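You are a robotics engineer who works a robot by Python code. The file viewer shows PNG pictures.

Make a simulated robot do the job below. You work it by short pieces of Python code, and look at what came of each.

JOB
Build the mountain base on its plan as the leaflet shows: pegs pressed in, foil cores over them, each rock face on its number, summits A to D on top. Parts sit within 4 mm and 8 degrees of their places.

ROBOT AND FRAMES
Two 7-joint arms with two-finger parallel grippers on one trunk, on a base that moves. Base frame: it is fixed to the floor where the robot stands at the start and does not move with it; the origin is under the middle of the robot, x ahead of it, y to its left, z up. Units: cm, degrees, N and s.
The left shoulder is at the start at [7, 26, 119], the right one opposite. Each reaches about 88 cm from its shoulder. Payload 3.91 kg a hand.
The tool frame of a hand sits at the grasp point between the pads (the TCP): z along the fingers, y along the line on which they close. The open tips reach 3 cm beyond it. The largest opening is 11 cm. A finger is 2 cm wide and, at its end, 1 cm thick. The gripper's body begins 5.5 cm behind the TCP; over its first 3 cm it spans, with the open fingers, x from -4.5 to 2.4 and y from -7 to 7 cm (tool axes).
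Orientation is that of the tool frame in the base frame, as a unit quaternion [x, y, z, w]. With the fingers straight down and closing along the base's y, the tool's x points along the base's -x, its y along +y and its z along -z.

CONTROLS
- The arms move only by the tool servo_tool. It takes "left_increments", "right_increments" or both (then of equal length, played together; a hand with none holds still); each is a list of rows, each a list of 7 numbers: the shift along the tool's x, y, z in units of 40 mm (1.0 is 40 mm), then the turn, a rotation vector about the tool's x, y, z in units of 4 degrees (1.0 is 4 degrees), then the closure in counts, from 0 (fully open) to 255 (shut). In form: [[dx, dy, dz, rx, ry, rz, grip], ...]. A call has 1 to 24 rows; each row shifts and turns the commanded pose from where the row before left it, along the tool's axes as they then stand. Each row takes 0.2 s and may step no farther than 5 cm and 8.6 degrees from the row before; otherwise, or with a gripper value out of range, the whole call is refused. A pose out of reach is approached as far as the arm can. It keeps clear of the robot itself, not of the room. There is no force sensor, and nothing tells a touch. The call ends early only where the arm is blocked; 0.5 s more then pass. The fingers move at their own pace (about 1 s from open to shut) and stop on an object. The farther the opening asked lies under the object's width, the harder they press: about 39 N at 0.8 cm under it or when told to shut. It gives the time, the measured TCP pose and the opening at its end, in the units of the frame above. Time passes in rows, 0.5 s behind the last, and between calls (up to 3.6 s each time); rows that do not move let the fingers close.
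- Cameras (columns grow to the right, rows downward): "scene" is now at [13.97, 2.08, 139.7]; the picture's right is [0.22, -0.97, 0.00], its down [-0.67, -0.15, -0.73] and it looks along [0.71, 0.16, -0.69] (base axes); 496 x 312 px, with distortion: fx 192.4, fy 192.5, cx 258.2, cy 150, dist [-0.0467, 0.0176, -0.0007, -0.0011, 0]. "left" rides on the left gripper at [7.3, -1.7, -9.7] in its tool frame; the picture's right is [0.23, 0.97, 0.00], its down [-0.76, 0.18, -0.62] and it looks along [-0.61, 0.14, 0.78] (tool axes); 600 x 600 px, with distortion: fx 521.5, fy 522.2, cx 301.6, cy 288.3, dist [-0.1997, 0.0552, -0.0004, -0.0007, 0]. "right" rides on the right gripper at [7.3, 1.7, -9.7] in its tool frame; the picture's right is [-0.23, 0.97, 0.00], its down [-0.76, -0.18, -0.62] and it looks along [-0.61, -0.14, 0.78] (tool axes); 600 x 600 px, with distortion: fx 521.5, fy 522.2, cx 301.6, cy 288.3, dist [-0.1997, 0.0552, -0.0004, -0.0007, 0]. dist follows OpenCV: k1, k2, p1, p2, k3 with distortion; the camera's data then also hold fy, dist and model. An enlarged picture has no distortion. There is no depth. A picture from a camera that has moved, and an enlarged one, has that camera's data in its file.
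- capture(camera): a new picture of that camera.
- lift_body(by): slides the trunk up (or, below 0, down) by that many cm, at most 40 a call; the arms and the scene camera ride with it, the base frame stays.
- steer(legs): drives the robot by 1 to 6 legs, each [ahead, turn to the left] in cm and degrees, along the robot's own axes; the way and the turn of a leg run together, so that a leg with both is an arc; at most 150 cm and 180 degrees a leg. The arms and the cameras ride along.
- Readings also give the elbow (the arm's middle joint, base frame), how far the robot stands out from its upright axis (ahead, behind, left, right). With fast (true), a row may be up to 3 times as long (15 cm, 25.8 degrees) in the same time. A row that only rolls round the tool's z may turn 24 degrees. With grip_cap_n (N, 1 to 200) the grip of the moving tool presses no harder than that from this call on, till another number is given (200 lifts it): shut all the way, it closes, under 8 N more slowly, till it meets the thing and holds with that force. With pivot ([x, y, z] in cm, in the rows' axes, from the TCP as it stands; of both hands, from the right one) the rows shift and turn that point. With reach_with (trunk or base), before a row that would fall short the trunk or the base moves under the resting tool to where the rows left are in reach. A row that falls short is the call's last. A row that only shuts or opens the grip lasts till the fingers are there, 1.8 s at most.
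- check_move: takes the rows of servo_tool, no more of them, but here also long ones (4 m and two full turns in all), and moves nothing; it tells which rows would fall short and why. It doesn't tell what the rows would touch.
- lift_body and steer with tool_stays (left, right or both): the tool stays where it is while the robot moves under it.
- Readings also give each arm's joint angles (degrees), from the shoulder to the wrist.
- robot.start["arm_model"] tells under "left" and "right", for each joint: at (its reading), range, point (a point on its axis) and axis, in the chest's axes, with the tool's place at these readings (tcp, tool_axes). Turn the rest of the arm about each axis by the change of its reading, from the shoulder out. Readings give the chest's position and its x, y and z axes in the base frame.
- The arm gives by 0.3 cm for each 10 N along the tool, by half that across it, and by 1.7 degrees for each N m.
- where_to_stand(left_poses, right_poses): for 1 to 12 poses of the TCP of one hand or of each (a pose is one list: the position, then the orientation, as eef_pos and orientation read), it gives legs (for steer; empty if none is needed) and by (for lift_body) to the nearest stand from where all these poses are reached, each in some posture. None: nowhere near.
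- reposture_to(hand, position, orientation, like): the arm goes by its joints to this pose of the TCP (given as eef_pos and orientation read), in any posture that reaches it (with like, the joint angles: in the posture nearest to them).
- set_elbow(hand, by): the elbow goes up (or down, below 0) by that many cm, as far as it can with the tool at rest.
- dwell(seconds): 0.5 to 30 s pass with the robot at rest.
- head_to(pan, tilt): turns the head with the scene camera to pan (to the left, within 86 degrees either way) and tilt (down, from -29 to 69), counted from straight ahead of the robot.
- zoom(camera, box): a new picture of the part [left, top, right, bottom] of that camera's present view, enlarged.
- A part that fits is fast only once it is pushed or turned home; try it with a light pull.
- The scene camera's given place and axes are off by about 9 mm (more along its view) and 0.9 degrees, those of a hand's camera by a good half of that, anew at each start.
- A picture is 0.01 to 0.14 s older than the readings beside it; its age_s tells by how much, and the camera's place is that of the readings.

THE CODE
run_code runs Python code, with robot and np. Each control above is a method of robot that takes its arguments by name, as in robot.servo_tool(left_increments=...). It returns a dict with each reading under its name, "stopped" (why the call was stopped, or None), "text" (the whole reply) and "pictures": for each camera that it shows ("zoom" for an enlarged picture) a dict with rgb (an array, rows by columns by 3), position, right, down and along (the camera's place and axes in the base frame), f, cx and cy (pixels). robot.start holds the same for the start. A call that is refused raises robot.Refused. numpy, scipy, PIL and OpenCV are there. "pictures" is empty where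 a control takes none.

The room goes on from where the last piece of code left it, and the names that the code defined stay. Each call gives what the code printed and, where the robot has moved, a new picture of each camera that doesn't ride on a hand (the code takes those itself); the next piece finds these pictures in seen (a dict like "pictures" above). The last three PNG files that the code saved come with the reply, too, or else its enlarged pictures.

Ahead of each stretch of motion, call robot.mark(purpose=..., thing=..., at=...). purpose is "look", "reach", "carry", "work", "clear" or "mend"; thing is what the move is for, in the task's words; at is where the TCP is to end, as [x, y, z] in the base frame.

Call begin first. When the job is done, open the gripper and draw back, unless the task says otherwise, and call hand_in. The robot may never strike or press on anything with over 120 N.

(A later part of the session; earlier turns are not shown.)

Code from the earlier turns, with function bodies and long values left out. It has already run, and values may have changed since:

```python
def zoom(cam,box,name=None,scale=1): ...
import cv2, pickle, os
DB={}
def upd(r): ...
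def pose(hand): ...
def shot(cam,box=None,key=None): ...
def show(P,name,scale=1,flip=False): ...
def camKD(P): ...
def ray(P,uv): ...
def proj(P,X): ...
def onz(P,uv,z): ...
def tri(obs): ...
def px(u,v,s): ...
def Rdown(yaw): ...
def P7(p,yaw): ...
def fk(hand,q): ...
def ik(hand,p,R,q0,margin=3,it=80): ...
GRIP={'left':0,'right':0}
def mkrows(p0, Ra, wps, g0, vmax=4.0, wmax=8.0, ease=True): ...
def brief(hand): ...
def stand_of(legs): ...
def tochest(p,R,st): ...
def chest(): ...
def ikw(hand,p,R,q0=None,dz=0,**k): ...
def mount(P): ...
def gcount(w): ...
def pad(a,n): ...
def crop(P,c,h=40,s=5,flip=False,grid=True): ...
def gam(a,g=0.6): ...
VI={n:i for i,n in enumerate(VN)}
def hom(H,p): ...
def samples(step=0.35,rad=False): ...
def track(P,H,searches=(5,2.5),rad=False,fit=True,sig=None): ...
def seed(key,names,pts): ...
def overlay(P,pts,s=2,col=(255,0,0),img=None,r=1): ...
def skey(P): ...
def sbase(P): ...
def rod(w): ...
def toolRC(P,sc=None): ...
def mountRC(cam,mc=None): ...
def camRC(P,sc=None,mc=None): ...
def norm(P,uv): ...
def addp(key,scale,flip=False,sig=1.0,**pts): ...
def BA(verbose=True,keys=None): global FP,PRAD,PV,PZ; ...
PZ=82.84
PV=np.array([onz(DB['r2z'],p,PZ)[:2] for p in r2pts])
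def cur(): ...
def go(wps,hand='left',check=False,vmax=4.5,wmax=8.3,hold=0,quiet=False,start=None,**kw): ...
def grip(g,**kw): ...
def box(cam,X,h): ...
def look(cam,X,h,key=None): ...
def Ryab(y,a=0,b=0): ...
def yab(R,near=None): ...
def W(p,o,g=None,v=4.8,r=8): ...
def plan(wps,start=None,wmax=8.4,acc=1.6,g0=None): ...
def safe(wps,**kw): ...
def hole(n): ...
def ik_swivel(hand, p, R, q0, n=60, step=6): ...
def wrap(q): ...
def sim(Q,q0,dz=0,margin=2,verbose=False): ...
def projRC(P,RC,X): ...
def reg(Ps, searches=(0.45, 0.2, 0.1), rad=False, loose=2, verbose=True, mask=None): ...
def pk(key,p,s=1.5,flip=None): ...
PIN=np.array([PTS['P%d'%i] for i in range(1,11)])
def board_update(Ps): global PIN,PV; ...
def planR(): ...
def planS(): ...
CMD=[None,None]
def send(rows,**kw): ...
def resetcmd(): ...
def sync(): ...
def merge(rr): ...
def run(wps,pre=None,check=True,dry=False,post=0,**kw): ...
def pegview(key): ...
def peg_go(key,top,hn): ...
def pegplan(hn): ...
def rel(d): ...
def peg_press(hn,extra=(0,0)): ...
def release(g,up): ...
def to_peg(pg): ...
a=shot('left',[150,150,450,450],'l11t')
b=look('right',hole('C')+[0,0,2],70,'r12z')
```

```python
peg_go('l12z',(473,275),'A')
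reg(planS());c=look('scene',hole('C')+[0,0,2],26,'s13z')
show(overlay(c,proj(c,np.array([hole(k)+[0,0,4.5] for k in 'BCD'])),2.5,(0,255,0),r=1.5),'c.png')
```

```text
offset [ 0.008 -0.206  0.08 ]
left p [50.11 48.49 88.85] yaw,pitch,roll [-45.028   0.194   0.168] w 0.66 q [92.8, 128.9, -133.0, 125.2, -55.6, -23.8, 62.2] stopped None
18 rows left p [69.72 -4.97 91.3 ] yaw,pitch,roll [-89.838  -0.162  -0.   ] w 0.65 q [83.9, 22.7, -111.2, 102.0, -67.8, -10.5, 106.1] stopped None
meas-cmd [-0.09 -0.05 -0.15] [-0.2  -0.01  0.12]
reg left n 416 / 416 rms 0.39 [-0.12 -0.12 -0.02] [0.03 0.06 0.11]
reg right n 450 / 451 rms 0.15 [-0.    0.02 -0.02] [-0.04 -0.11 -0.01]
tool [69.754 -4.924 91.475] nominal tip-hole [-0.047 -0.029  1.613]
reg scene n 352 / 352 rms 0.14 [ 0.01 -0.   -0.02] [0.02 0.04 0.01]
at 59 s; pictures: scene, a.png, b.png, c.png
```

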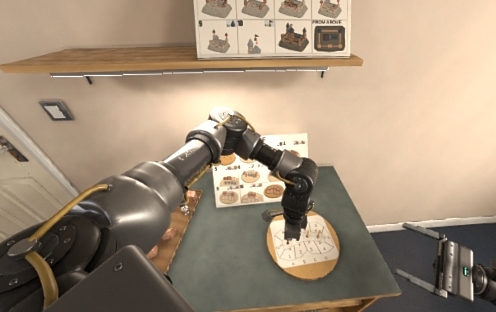

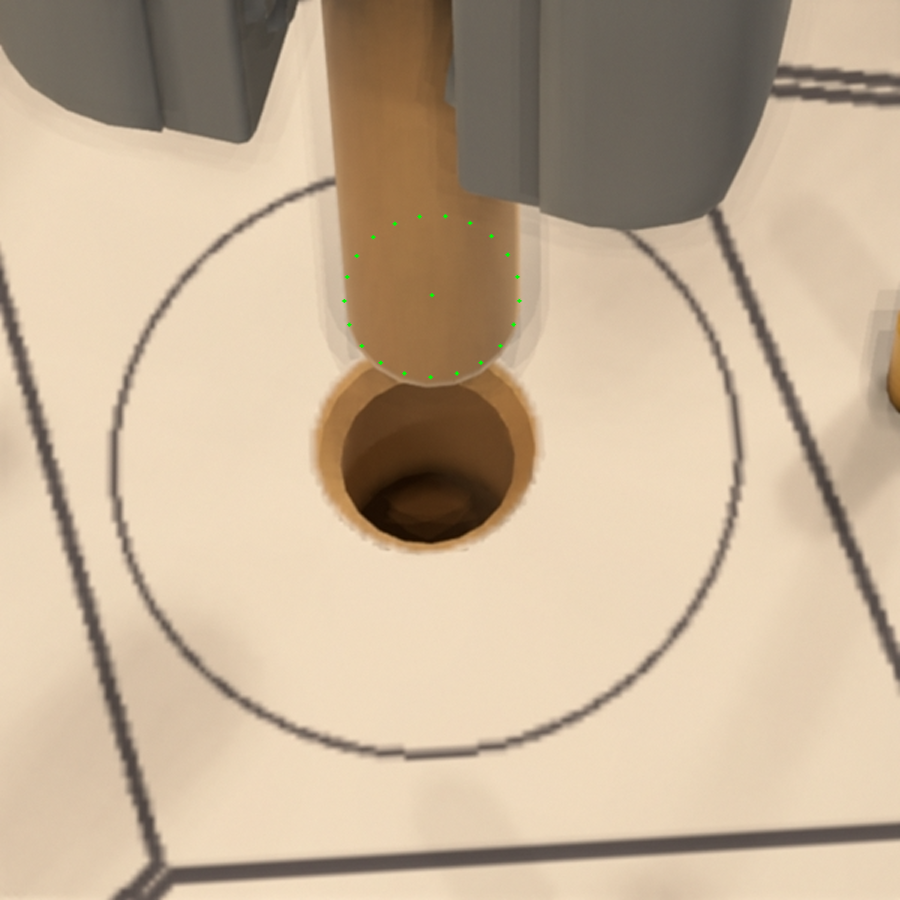

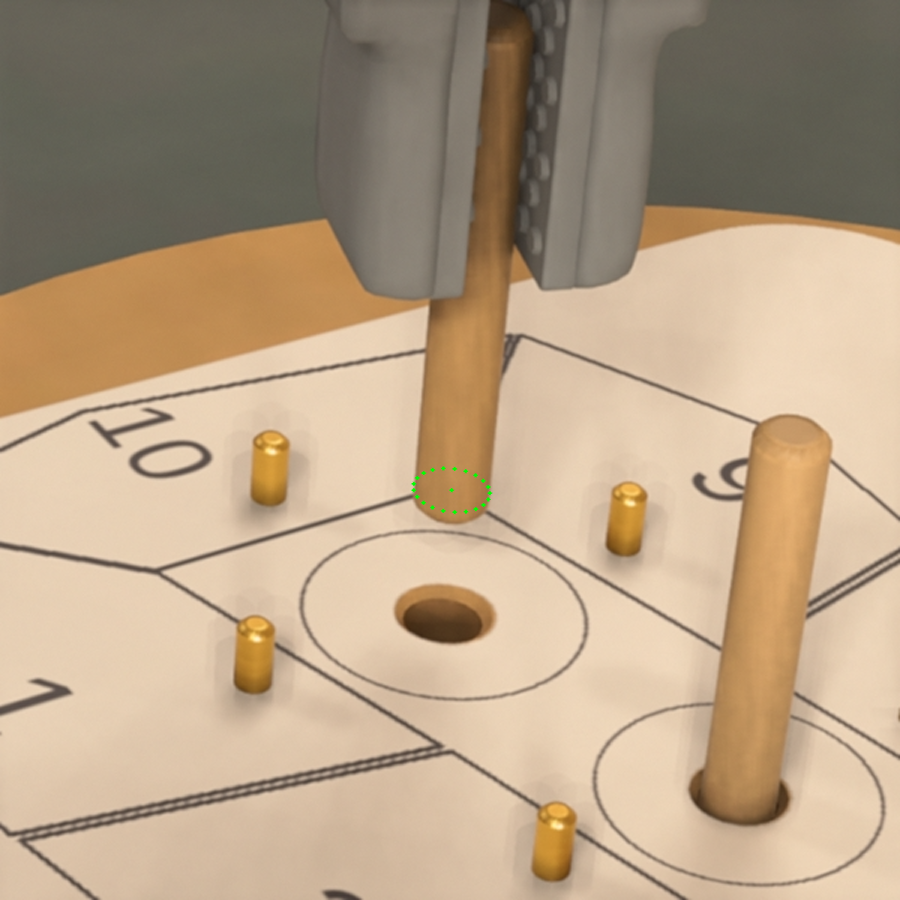

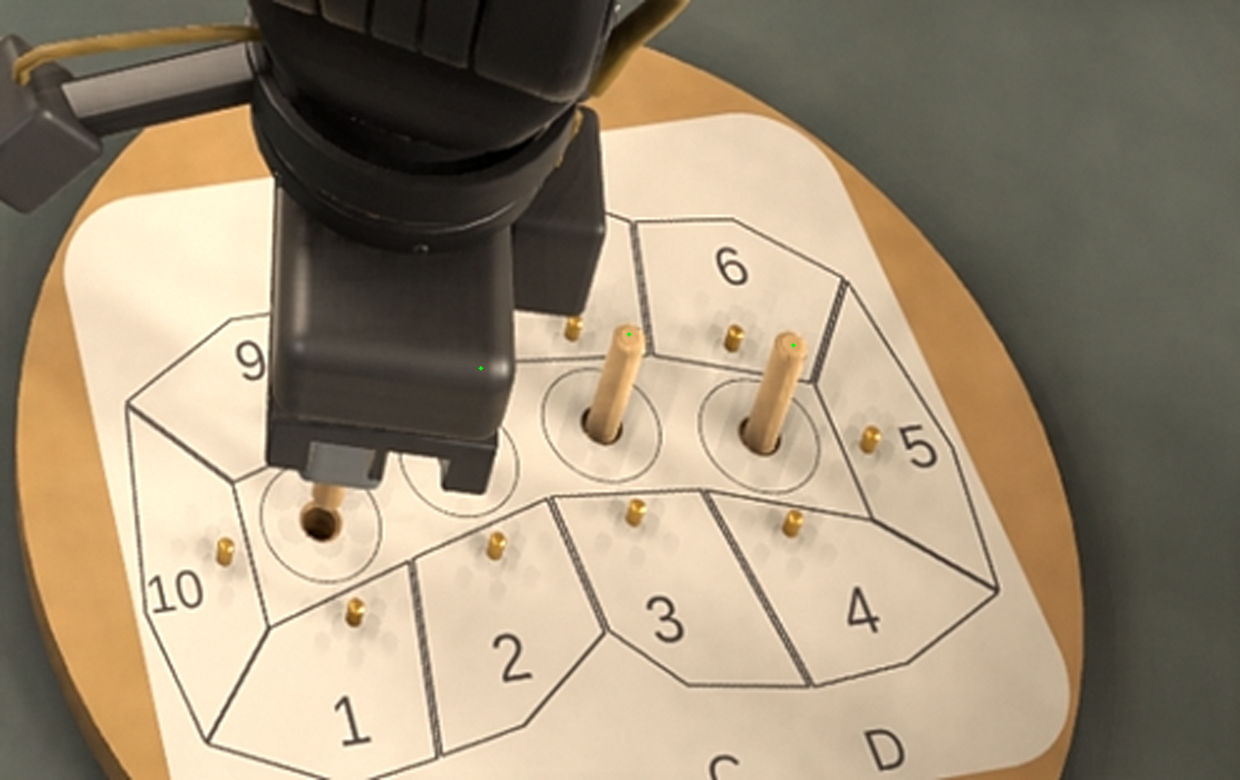

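```python
def peg_press(hn,extra=(0,0),L=6.05):
    h=hole(hn);p,R=cur();tip=p+R.apply([0,0,L]);d=h-tip+[*extra,0];o=yab(CMD[1])
    robot.mark(purpose='work',thing='peg into hole '+hn,at=(p+d-[0,0,1.15]).tolist())
    run([W(rel(d+[0,0,.6]),o,v=1.0,r=.2),W(rel(d+[0,0,-1.8]),o,v=.7)])
    reg([shot('left',[120,0,450,330])]);p,R=cur();dep=PZ-(p[2]-L);print('depth',dep,'lag',p[2]-CMD[0][2])
peg_press('A',(0,.02),6.15)
print('c1',tri([pk('s0a',(234,229),2),pk('s1a',(97,322),2.5),pk('l2',(106,499),1)]))
print('c3',tri([pk('s0c',(676,325),2),pk('s2t',(492,353),2.5),pk('l0z',(362,748),1.6,False)]))
print('c2',tri([pk('s0c',(534,93),2),pk('s2t',(385,77),2.5)]))
print('c4',tri([pk('s2t',(903,286),2.5),pk('l1',(29,557),1)]))
show(DB['l2c'],'a.png',1.5,True)
show(np.hstack([DB['r2t1']['rgb'],DB['r2t2']['rgb']]),'b.png',1.3)
```

```text
5 rows left p [69.83 -4.97 88.78] yaw,pitch,roll [-90.081   0.081   0.405] w 0.65 q [81.4, 22.0, -111.8, 99.2, -66.5, -12.0, 104.0] stopped None
reg left n 128 / 128 rms 0.45 [-0.1  -0.03  0.08] [-0.03  0.05  0.06]
depth 1.1814313576012268 lag 0.6141096949766194
c1 (array([53.304, 74.326, 85.855]), array([0.029, 0.013, 0.042]))
c3 (array([72.086, 53.285, 85.881]), array([0.03 , 0.045, 0.038]))
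c2 (array([86.175, 68.813, 86.32 ]), array([0.056, 0.056]))
c4 (array([77.423, 38.103, 86.342]), array([0.095, 0.095]))
at 60 s; pictures: scene, a.png, b.png
```

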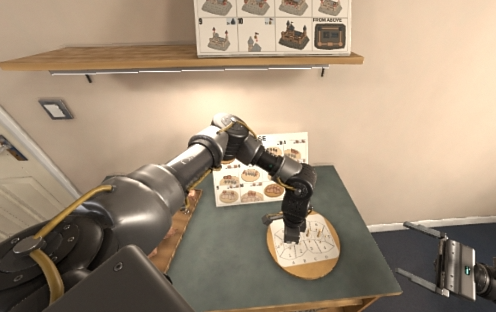

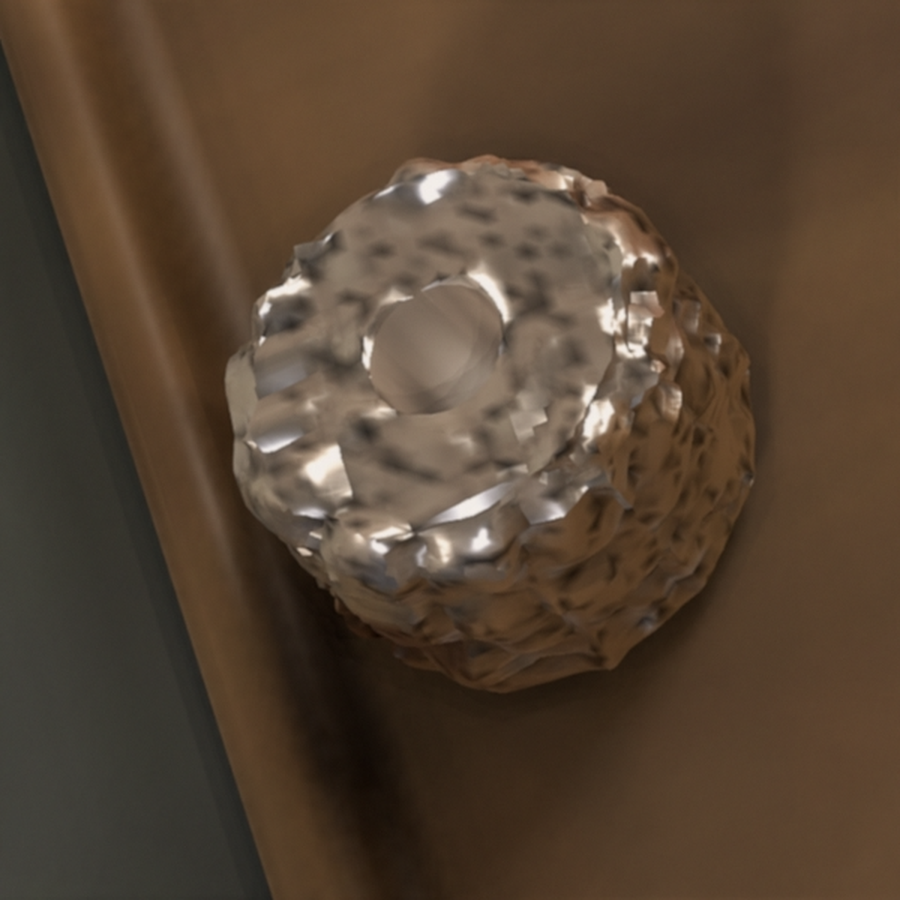

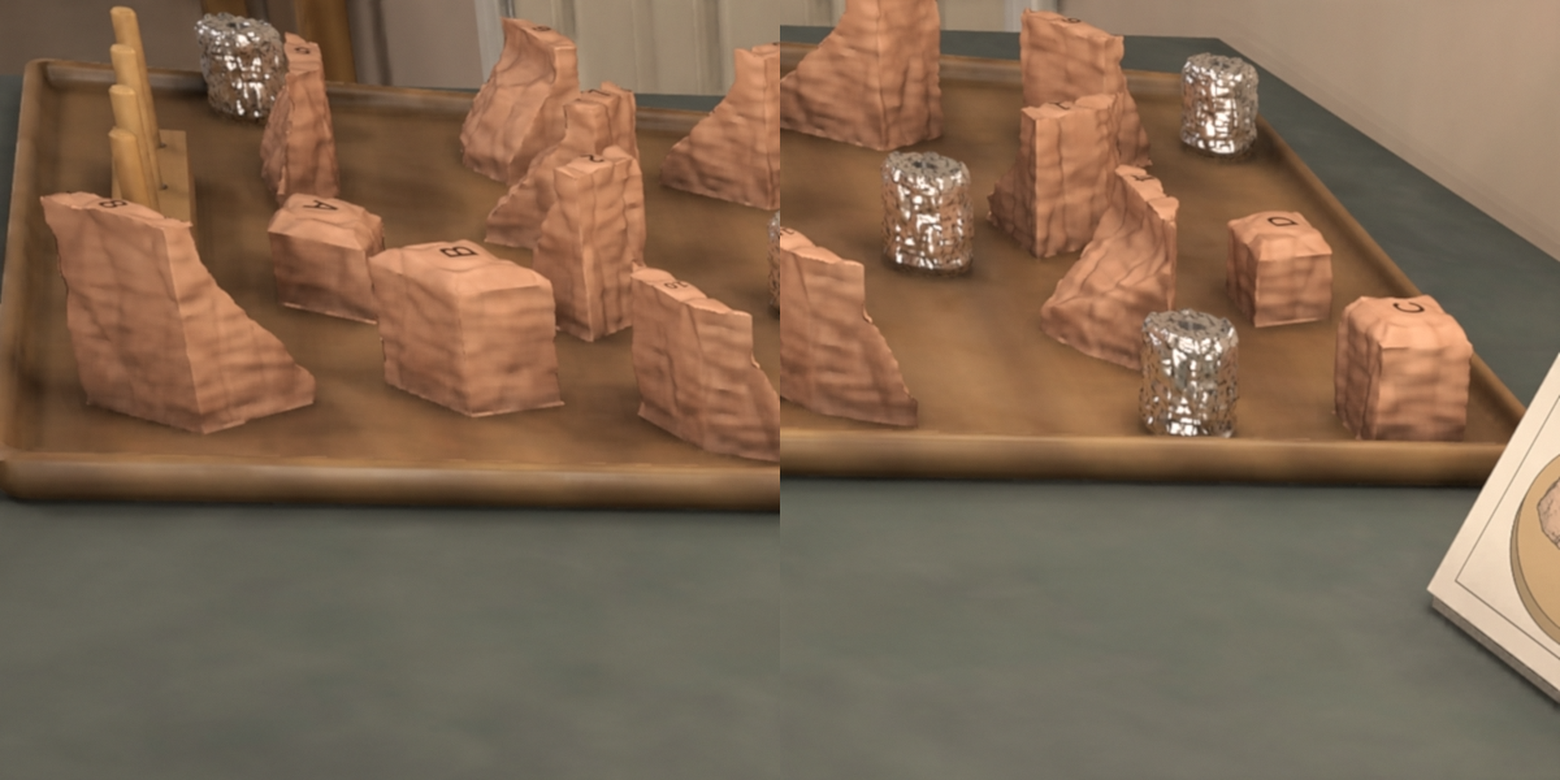

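```python
c4,e=tri([pk('s2t',(903,286),2.5),pk('l1',(29,557),1),pk('r2t2',(408,320),1.3)]);print(c4,e)
c2,e=tri([pk('s0c',(534,93),2),pk('s2t',(385,77),2.5),pk('r2t2',(439,61),1.3)]);print(c2,e)
c3,e=tri([pk('s0c',(676,325),2),pk('s2t',(492,353),2.5),pk('l0z',(362,748),1.6,False),pk('r2t2',(146,161),1.3)]);print(c3,e)
c1,e=tri([pk('s0a',(234,229),2),pk('s1a',(97,322),2.5),pk('l2c',(434,347))]);print(c1,e)
print('floor',tri([pk('s0b',(370,557),2),pk('l0z',(235,232),1.6,False)]),tri([pk('s0a',(577,327),2),pk('s1a',(619,476),2.5),pk('l2z',(174,683),2)]))
```

```text
[77.582 38.252 86.05 ] [0.122 0.103 0.032]
[86.688 69.351 85.886] [0.077 0.104 0.041]
[72.155 53.325 85.843] [0.022 0.053 0.06  0.07 ]
[53.413 74.464 85.763] [0.009 0.017 0.024]
floor (array([48.187, 41.737, 82.403]), array([0.001, 0.001])) (array([54.162, 61.895, 82.481]), array([0.025, 0.025, 0.   ]))
at 60 s; pictures: none, as the robot has not moved
```

```python
ZT=82.45
robot.mark(purpose='clear',thing='peg',at=(CMD[0]+[0,0,6]).tolist())
release(gcount(2.6),.55);p=CMD[0]
g=np.r_[c4[:2],86.8]
robot.mark(purpose='reach',thing='foil core',at=g.tolist())
run([W([p[0],p[1],95],-90,r=3),W([74,18,96],-90,g=gcount(4.7),r=20),W(g+[0,0,8],-90,r=4),W(g,-90,v=2.5)]);sync()
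def coreview(key):
    p,R=cur();P=look('left',p-[0,0,1.6],130,key);shot('left',None,key+'f')
    c=np.r_[p[:2],85.85];ring=np.array([c+r*np.array([np.cos(t),np.sin(t),0]) for t in np.arange(0,6.28,.3) for r in (.46,1.45)]+[c])
    show(overlay(P,proj(P,ring),1.5,(0,255,0),r=1.5),'a.png',1,True)
coreview('l14z')
b=look('right',hole('B')+[0,0,2],80,'r14z');reg(b)
show(overlay(b,proj(b,np.array([hole(k)+[0,0,4.5] for k in 'ABCD'])),1.5,(0,255,0),r=2),'b.png')
c=planS();DB['s14z']=c;reg(c);show(overlay(c,proj(c,np.array([hole(k)+[0,0,4.5] for k in 'ABCD'])),2.5,(0,255,0),r=1.5),'c.png')
```

```text
14 rows left p [77.56 38.12 86.9 ] yaw,pitch,roll [-90.      0.081   0.081] w 4.67 q [80.2, 79.0, -119.7, 96.1, -50.9, -5.8, 43.3] stopped None
meas-cmd [-0.01 -0.15  0.07] [ 0.05 -0.09  0.03]
reg right n 312 / 312 rms 0.22 [ 0.    0.02 -0.01] [-0.02 -0.05  0.02]
reg scene n 425 / 425 rms 0.14 [ 0.01  0.   -0.02] [0.01 0.04 0.02]
at 65 s; pictures: scene, a.png, b.png, c.png
```

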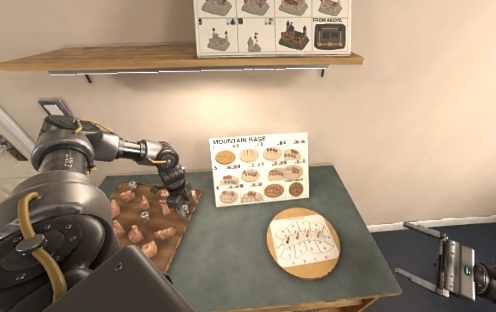

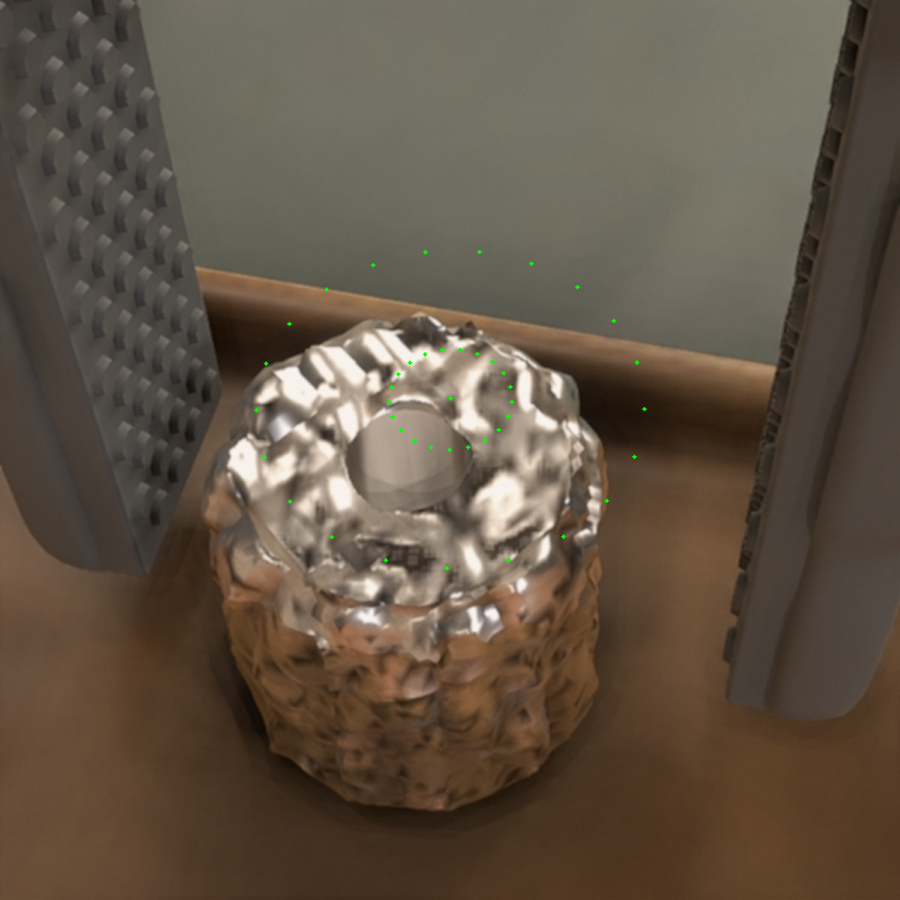

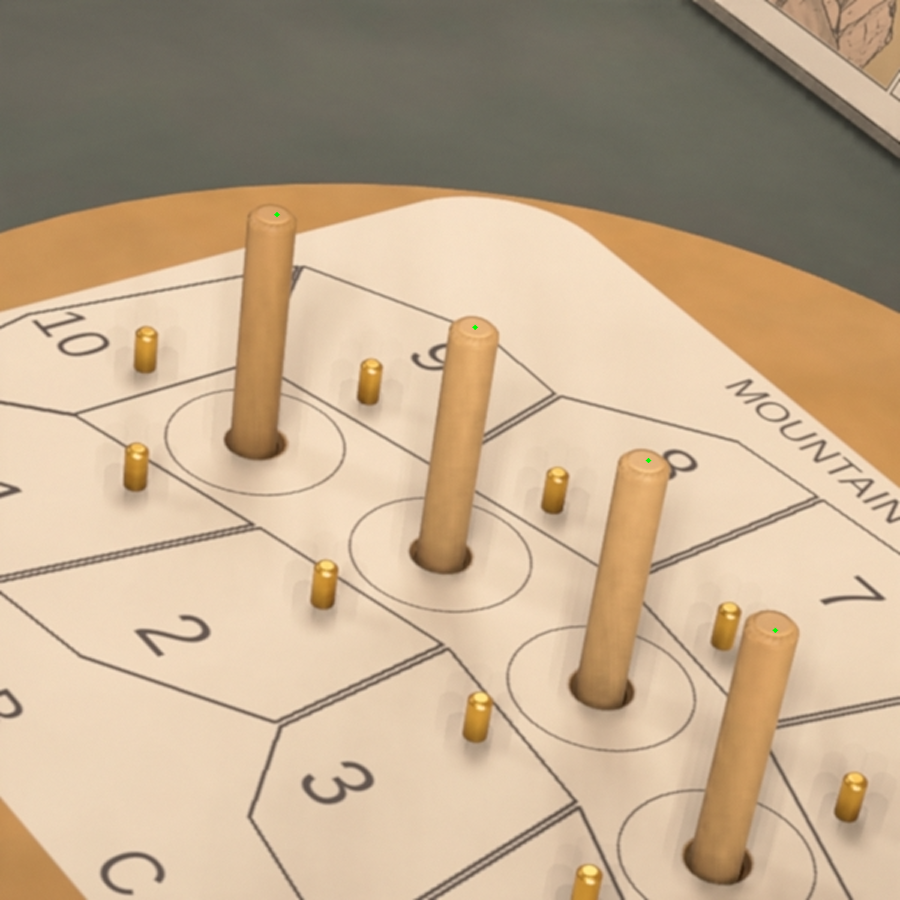

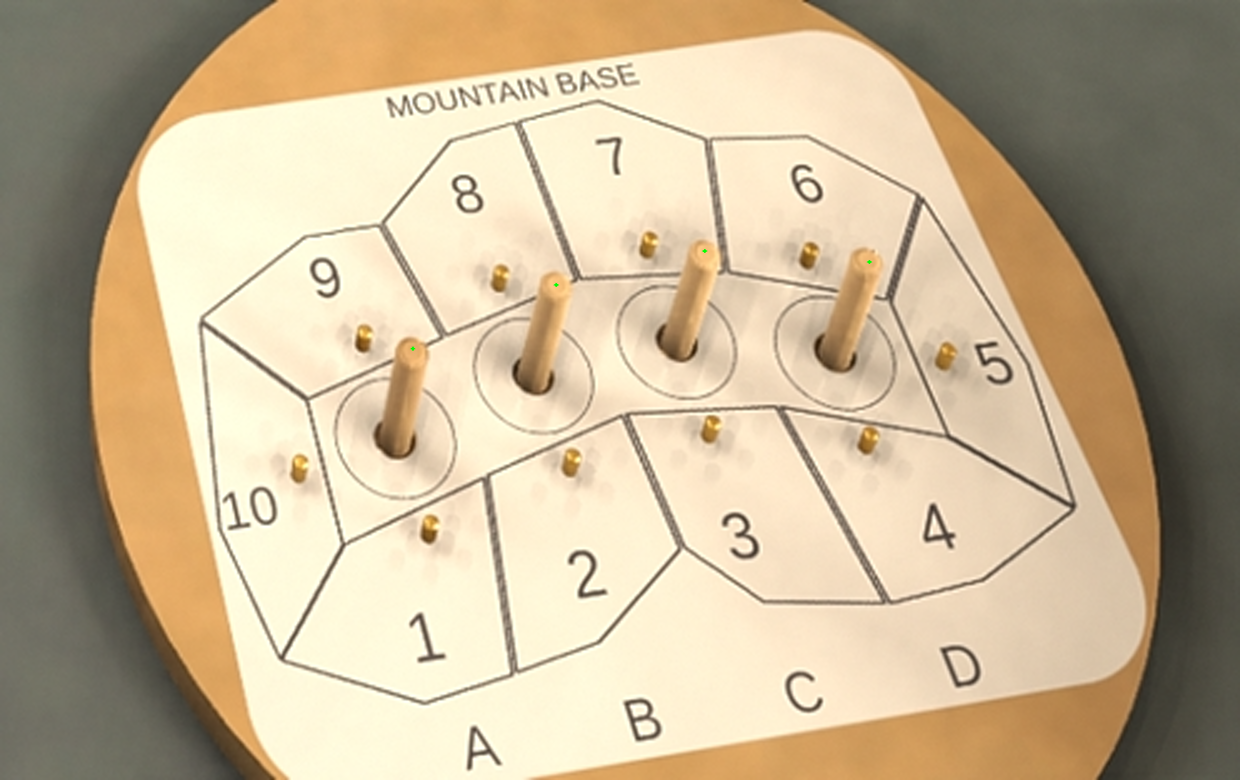

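```python
PEG={}
for k,a,b in zip('ABCD',[(270,215),(474,328),(643,461),(771,625)],[(411,349),(555,284),(702,252),(866,260)]):
    X,e=tri([pk('r14z',a),pk('s14z',b,2.5)]);PEG[k]=X-hole(k);print(k,PEG[k],e)
def core_go(key,top,hn,via,tilt=(0,0),yawp=-90):
    p,R=cur();X=onz(*pk(key,top),85.85);d=X-R.apply([0,0,.95])-p;print('core at',X,'offset',d)
    robot.mark(purpose='reach',thing='foil core',at=(p+d).tolist())
    pre=[[float(x) for x in CMD[1].inv().apply(d)/4]+[0,0,0,GRIP['left']]] if np.linalg.norm(d[:2])>.12 else []
    send(pre+[[0,0,0,0,0,0,255]],grip_cap_n=12);brief('left')
    p=CMD[0];h=hole(hn);o=yab(CMD[1]);oe=[yawp,o[1],o[2]] if tilt!=(0,0) else [yawp,0,0]
    off=-Ryab(*oe).apply([0,0,.95])
    robot.mark(purpose='carry',thing='foil core',at=(h+off+[0,0,8.7]).tolist())
    run([W([p[0],p[1],96],o,r=3)]+via+[W(h+off+[0,0,11.7],oe,r=2),W(h+off+[0,0,8.7],oe,v=3)])
    sync();coreplan(hn)
def coreplan(hn):
    h=hole(hn);reg([shot('left',[120,0,450,330]),shot('left')]);p,R=cur();c=p+R.apply([0,0,.95]);a=look('left',c-[0,0,1],110,'pl')
    reg(planR());b=look('right',c-[0,0,2.5],55,'pr')
    print('tool',p,'nominal core top - peg top',c-h-PEG[hn])
    ring=np.array([c+r*np.array([np.cos(t),np.sin(t),0])-[0,0,z] for t in np.arange(0,6.28,.3) for r,z in ((.46,0),(1.45,0),(1.45,3.4))]+[c])
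    show(overlay(a,proj(a,ring),1.5,(0,255,0),r=1.5),'a.png',1,True);show(overlay(b,proj(b,ring),1.5,(0,255,0),r=1.5),'b.png')
core_go('l14z',(409,456),'D',[W([74,18,96],-90,r=20)])
```

```text
A [-0.063  0.036  4.486] [0.037 0.037]
B [0.008 0.015 4.474] [0.012 0.012]
C [-0.038  0.054  4.454] [0.014 0.014]
D [-0.013  0.082  4.534] [0.019 0.019]
core at [77.735 38.675 85.85 ] offset [ 0.165  0.57  -0.073]
left p [77.89 38.84 86.78] yaw,pitch,roll [-90.     -0.081  -0.081] w 3.1 q [81.3, 79.8, -119.8, 95.7, -51.9, -5.1, 42.3] stopped None
15 rows left p [ 73.59 -16.21  93.44] yaw,pitch,roll [-90.     -0.081  -0.081] w 3.1 q [88.9, 6.5, -113.5, 76.5, -66.8, 4.2, 98.9] stopped None
meas-cmd [-0.02  0.05 -0.03] [-0.08  0.02 -0.02]
reg left n 309 / 313 rms 0.36 [-0.   -0.13  0.  ] [0.01 0.02 0.06]
reg right n 427 / 427 rms 0.14 [-0.04 -0.01 -0.06] [-0.   -0.06  0.01]
tool [ 73.648 -16.194  93.49 ] nominal core top - peg top [ 0.003 -0.014  4.193]
at 71 s; pictures: scene, a.png, b.png
```

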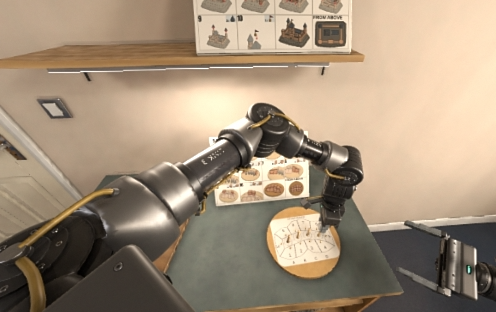

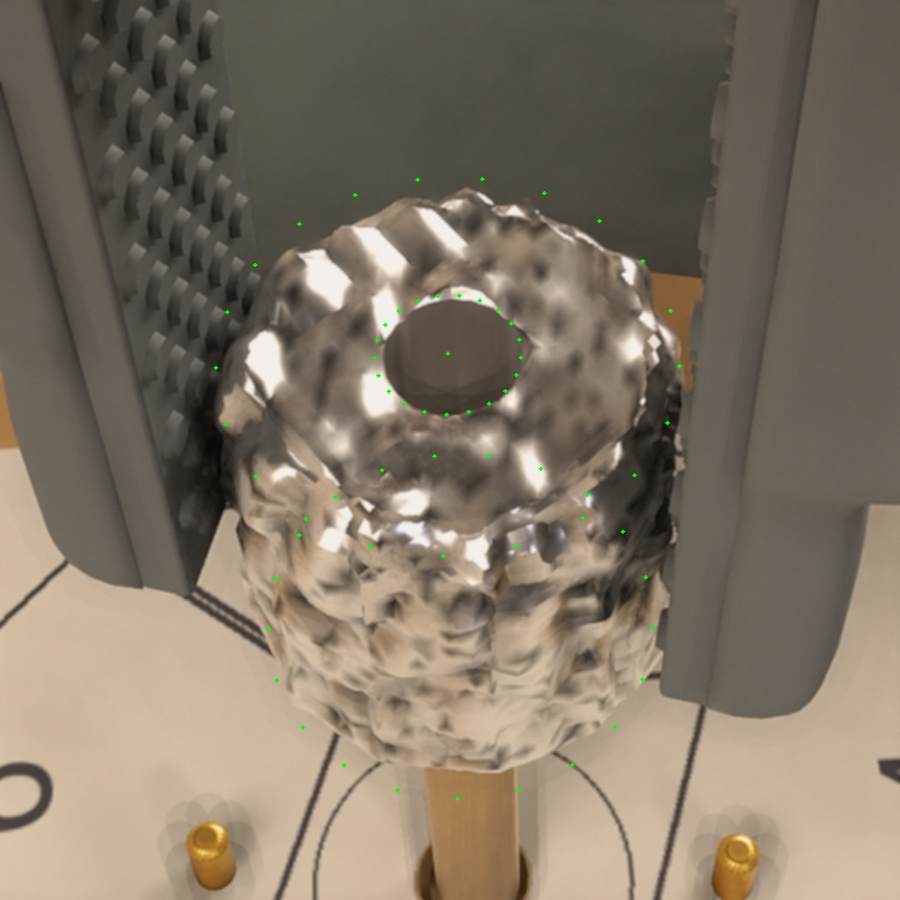

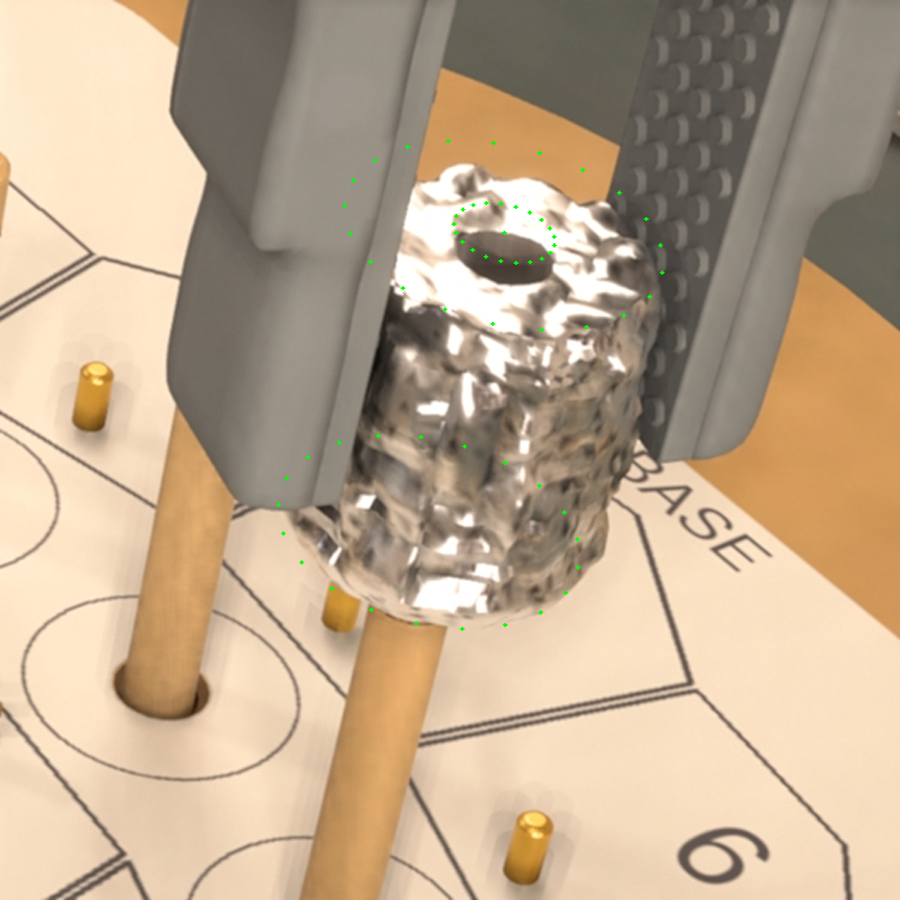

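```python
X,e=tri([pk('pl',(455,357)),pk('pr',(504,258))]);print(X,e,X-hole('D')-PEG['D']);p,R=cur();print(R.inv().apply(X-p))
```

```text
[ 73.637 -16.312  92.344] [0.003 0.003] [-0.01  -0.131  3.998]
[-0.117 -0.013  1.146]
at 71 s; pictures: none, as the robot has not moved
```

```python
def core_set(hn,lp,rp,hgt=4.37):
    X,e=tri([pk('pl',lp),pk('pr',rp)]);h=hole(hn);d=h+PEG[hn]-X;p,R=cur();o=yab(CMD[1]);print('corr',d,e,'in tool',R.inv().apply(X-p))
    assert np.linalg.norm(d[:2])<.6 and e.max()<.06
    dz=PZ+3.2-X[2]
    robot.mark(purpose='carry',thing='foil core over peg '+hn,at=(p+[d[0],d[1],dz]).tolist())
    d2=d[:2]-PEG[hn][:2]*.5
    run([W(rel([d[0],d[1],-.35]),o,v=.8,r=.15),W(rel([d[0],d[1],-1.6]),o,v=.7,r=.3),W(rel([d2[0],d2[1],dz-.12]),o,v=1.3)])
    reg([shot('left',[120,0,450,330]),shot('left')]);p2,R=cur();print('went down',p2[2]-p[2],'of',dz)
    reg(planR());b=look('right',h+[0,0,2],55,'pr2');a=look('left',h+[0,0,2.5],120,'pl2')
    show(a,'a.png',1.5,True);show(b,'b.png',1.5)
    return p2[2]-p[2]-dz
core_set('D',(455,357),(504,258))
```

```text
corr [ 0.01   0.131 -3.998] [0.003 0.003] in tool [-0.117 -0.013  1.146]
6 rows left p [ 73.75 -16.04  88.13] yaw,pitch,roll [-90.      0.081   0.081] w 3.1 q [83.7, 4.6, -117.0, 70.5, -62.1, 2.8, 95.9] stopped None
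reg left n 259 / 262 rms 0.41 [-0.05 -0.09 -0.05] [-0.07 -0.02  0.04]
went down -5.343821110911364 of -5.332345143850588
reg right n 337 / 342 rms 0.26 [-0.02 -0.01 -0.02] [-0.04 -0.03  0.06]
at 72 s; pictures: scene, a.png, b.png
```

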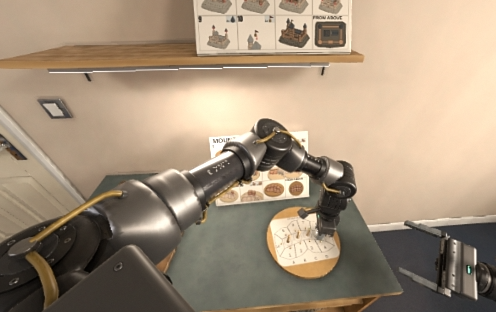

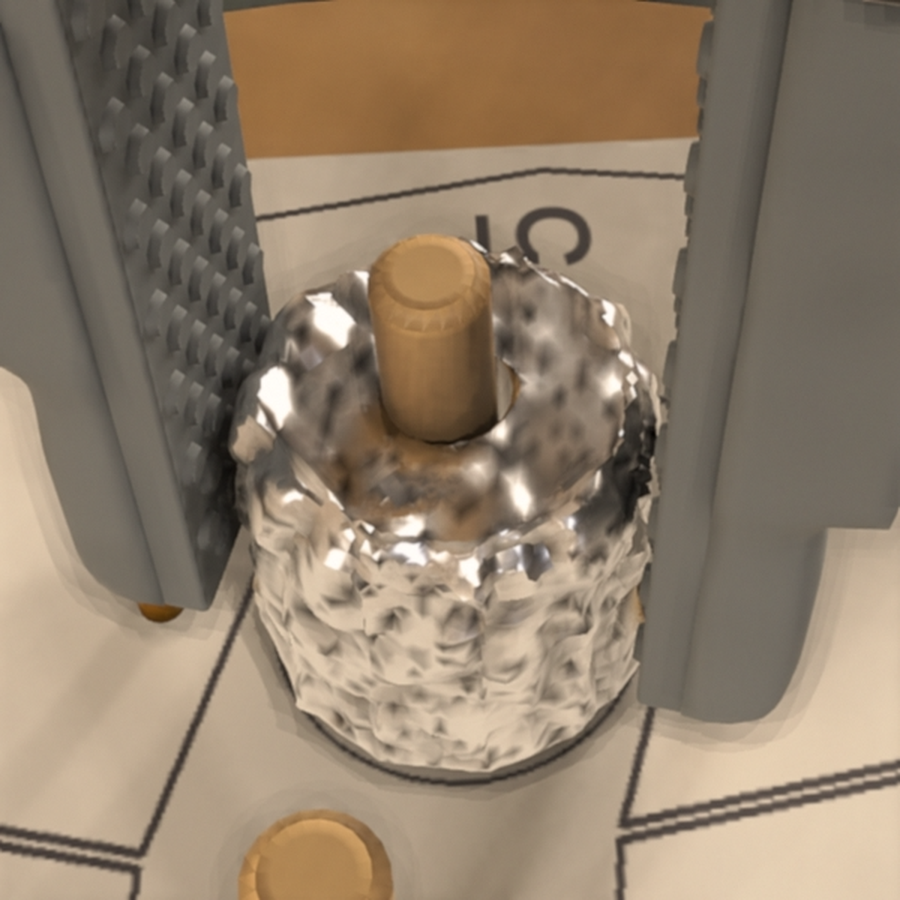

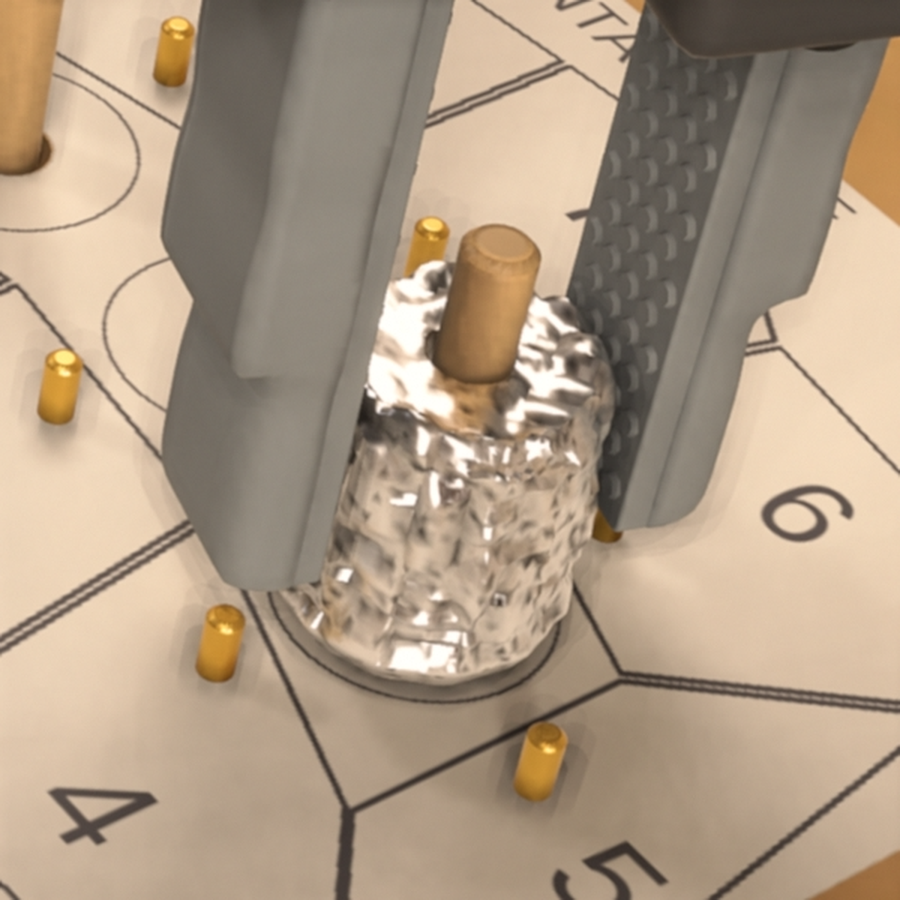

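```python
def poly(k,inset=0.04):
    j=k%10+1;a,b,c,m,d=[PV[VI[n]].copy() for n in ('I%d'%k,'I%d'%j,'O%d'%j,'M%d'%k,'O%d'%k)]
    cen=(a+b+c+m+d)/5
    def sh(p,q):
        t=(q-p)/np.linalg.norm(q-p);nr=np.array([-t[1],t[0]]);nr*=np.sign(nr@(cen-p));return nr*inset
    s1=sh(a,d);s2=sh(b,c)
    return dict(a=a+s1,b=b+s2,c=c+s2,m=m,d=d+s1)
def frame(k):
    # origin: middle of the inner edge; y: outward normal; x completes (x = from a to b rotated so z is up)
    q=poly(k);o=(q['a']+q['b'])/2;t=(q['b']-q['a'])/np.linalg.norm(q['b']-q['a']);y=np.array([t[1],-t[0]])
    return o,np.degrees(np.arctan2(y[1],y[0]))-90
def rot2(a): a=np.radians(a);return np.array([[np.cos(a),-np.sin(a)],[np.sin(a),np.cos(a)]])
def local(k):
    o,th=frame(k);q={n:rot2(-th)@(p-o) for n,p in poly(k).items()};q['pin']=rot2(-th)@(PIN[k-1,:2]-o);return q
LOC={k:local(k) for k in range(1,11)}
for k in LOC: print(k,np.round(frame(k)[1],1),{n:p.round(2).tolist() for n,p in LOC[k].items()})
TRAY={}
def fit2(A,B):
    A=np.array(A);B=np.array(B);a=A-A.mean(0);b=B-B.mean(0)
    th=np.degrees(np.arctan2((a[:,0]*b[:,1]-a[:,1]*b[:,0]).sum(),(a*b).sum()));o=B.mean(0)-rot2(th)@A.mean(0)
    return o,th,np.linalg.norm(A@rot2(th).T+o-B,axis=1)
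def trayfit(k,picks):
    o,th,e=fit2([LOC[k][n] for n,_ in picks],[onz(*p,ZT)[:2] for _,p in picks]);TRAY[k]=(o,th);print(k,o,round(th,1),e.round(2))
trayfit(8,[('b',pk('s0b',(370,557),2)),('a',pk('s0b',(476,497),2)),('b',pk('l0z',(235,232),1.6,False)),('c',pk('l0z',(290,290),1.6,False))])
trayfit(2,[('b',pk('s0b',(405,207),2)),('c',pk('s0b',(325,234),2)),('b',pk('l0z',(325,570),1.6,False)),('c',pk('l0z',(385,545),1.6,False))])
trayfit(7,[('b',pk('s0b',(226,148),2)),('c',pk('s0b',(125,210),2)),('b',pk('l0z',(497,620),1.6,False)),('c',pk('l0z',(560,567),1.6,False))])
trayfit(10,[('b',pk('s2t',(662,603),2.5)),('a',pk('s2t',(762,575),2.5)),('d',pk('s2t',(829,505),2.5))])
trayfit(5,[('c',pk('l2',(320,399),1)),('d',pk('l2',(193,466),1))])
trayfit(4,[('d',pk('s2t',(700,366),2.5)),('c',pk('s2t',(830,317),2.5))])
trayfit(1,[('b',pk('s2t',(560,323),2.5)),('c',pk('s2t',(452,331),2.5))])
trayfit(9,[('b',pk('s2t',(318,254),2.5)),('a',pk('s2t',(420,221),2.5))])
trayfit(3,[('b',pk('s0c',(438,337),2)),('c',pk('s0c',(327,384),2))])
def lines(P,X,img,s,col=(0,255,0),closed=True,th=1):
    uv=(proj(P,X)+.5)*s-.5
    if np.abs(uv).max()<8000: cv2.polylines(img,[np.round(uv*16).astype(np.int32)],closed,col,th,cv2.LINE_AA,4)
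    return img
def big(P,s): return cv2.resize(P['rgb'],None,fx=s,fy=s,interpolation=cv2.INTER_CUBIC)
def foot(k): o,th=TRAY[k];return np.array([np.r_[rot2(th)@LOC[k][n]+o,ZT] for n in 'abcmd'])
def trayov(P,s):
    im=big(P,s)
    for k in TRAY:
        if isinstance(k,int): lines(P,foot(k),im,s);lines(P,foot(k)[:2],im,s,(0,0,255))
    return im
show(trayov(DB['s3a'],2.5),'a.png');show(trayov(DB['s3b'],2.5),'b.png');show(DB['l2r6'],'c.png',1.5,True)
```

```text
1 -237.3 {'a': [2.04, 0.0], 'b': [-2.04, -0.0], 'c': [-0.09, 4.23], 'm': [2.17, 3.92], 'd': [4.78, 1.68], 'pin': [0.03, 0.65]}
2 -239.0 {'a': [2.01, -0.0], 'b': [-2.01, -0.0], 'c': [-1.48, 3.35], 'm': [1.59, 4.45], 'd': [3.84, 4.29], 'pin': [0.02, 0.68]}
3 -259.4 {'a': [1.97, -0.0], 'b': [-1.97, -0.0], 'c': [-3.31, 4.91], 'm': [-0.33, 4.71], 'd': [1.29, 3.33], 'pin': [-0.02, 0.69]}
4 86.6 {'a': [2.1, -0.0], 'b': [-2.1, 0.0], 'c': [-5.06, 1.22], 'm': [-2.66, 3.43], 'd': [-0.38, 4.44], 'pin': [-0.01, 0.67]}
5 -163.3 {'a': [1.82, 0.0], 'b': [-1.82, 0.0], 'c': [-4.5, 2.07], 'm': [0.37, 2.82], 'd': [3.99, 2.36], 'pin': [0.05, 0.61]}
6 -92.4 {'a': [2.08, 0.0], 'b': [-2.08, -0.0], 'c': [-2.47, 3.88], 'm': [0.23, 4.46], 'd': [3.16, 3.21], 'pin': [0.02, 0.61]}
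7 -79.2 {'a': [1.96, 0.0], 'b': [-1.96, -0.0], 'c': [-2.64, 4.65], 'm': [-0.29, 5.18], 'd': [2.47, 3.86], 'pin': [0.01, 0.63]}
8 -59.3 {'a': [2.01, -0.0], 'b': [-2.01, 0.0], 'c': [-1.99, 3.38], 'm': [0.99, 4.82], 'd': [2.96, 4.61], 'pin': [-0.03, 0.69]}
9 -58.4 {'a': [2.03, 0.0], 'b': [-2.03, 0.0], 'c': [-3.58, 3.0], 'm': [0.06, 3.91], 'd': [2.1, 3.38], 'pin': [-0.05, 0.68]}
10 16.6 {'a': [1.81, -0.0], 'b': [-1.81, -0.0], 'c': [-4.19, 2.17], 'm': [-1.01, 2.9], 'd': [4.32, 2.27], 'pin': [-0.02, 0.66]}
8 [49.72 40.53] -35.7 [0.07 0.15 0.09 0.14]
2 [65.105 50.807] 51.2 [0.19 0.14 0.09 0.14]
7 [66.307 60.   ] 58.2 [0.07 0.16 0.24 0.15]
10 [65.34  40.949] -60.5 [0.12 0.07 0.08]
5 [56.388 66.161] 87.2 [0.24 0.24]
4 [79.322 48.147] 93.9 [0.19 0.19]
1 [77.974 55.906] 38.4 [0.07 0.07]
9 [79.763 66.579] -51.9 [0. 0.]
3 [74.277 67.497] 39.7 [0.16 0.16]
at 72 s; pictures: a.png, b.png, c.png
```

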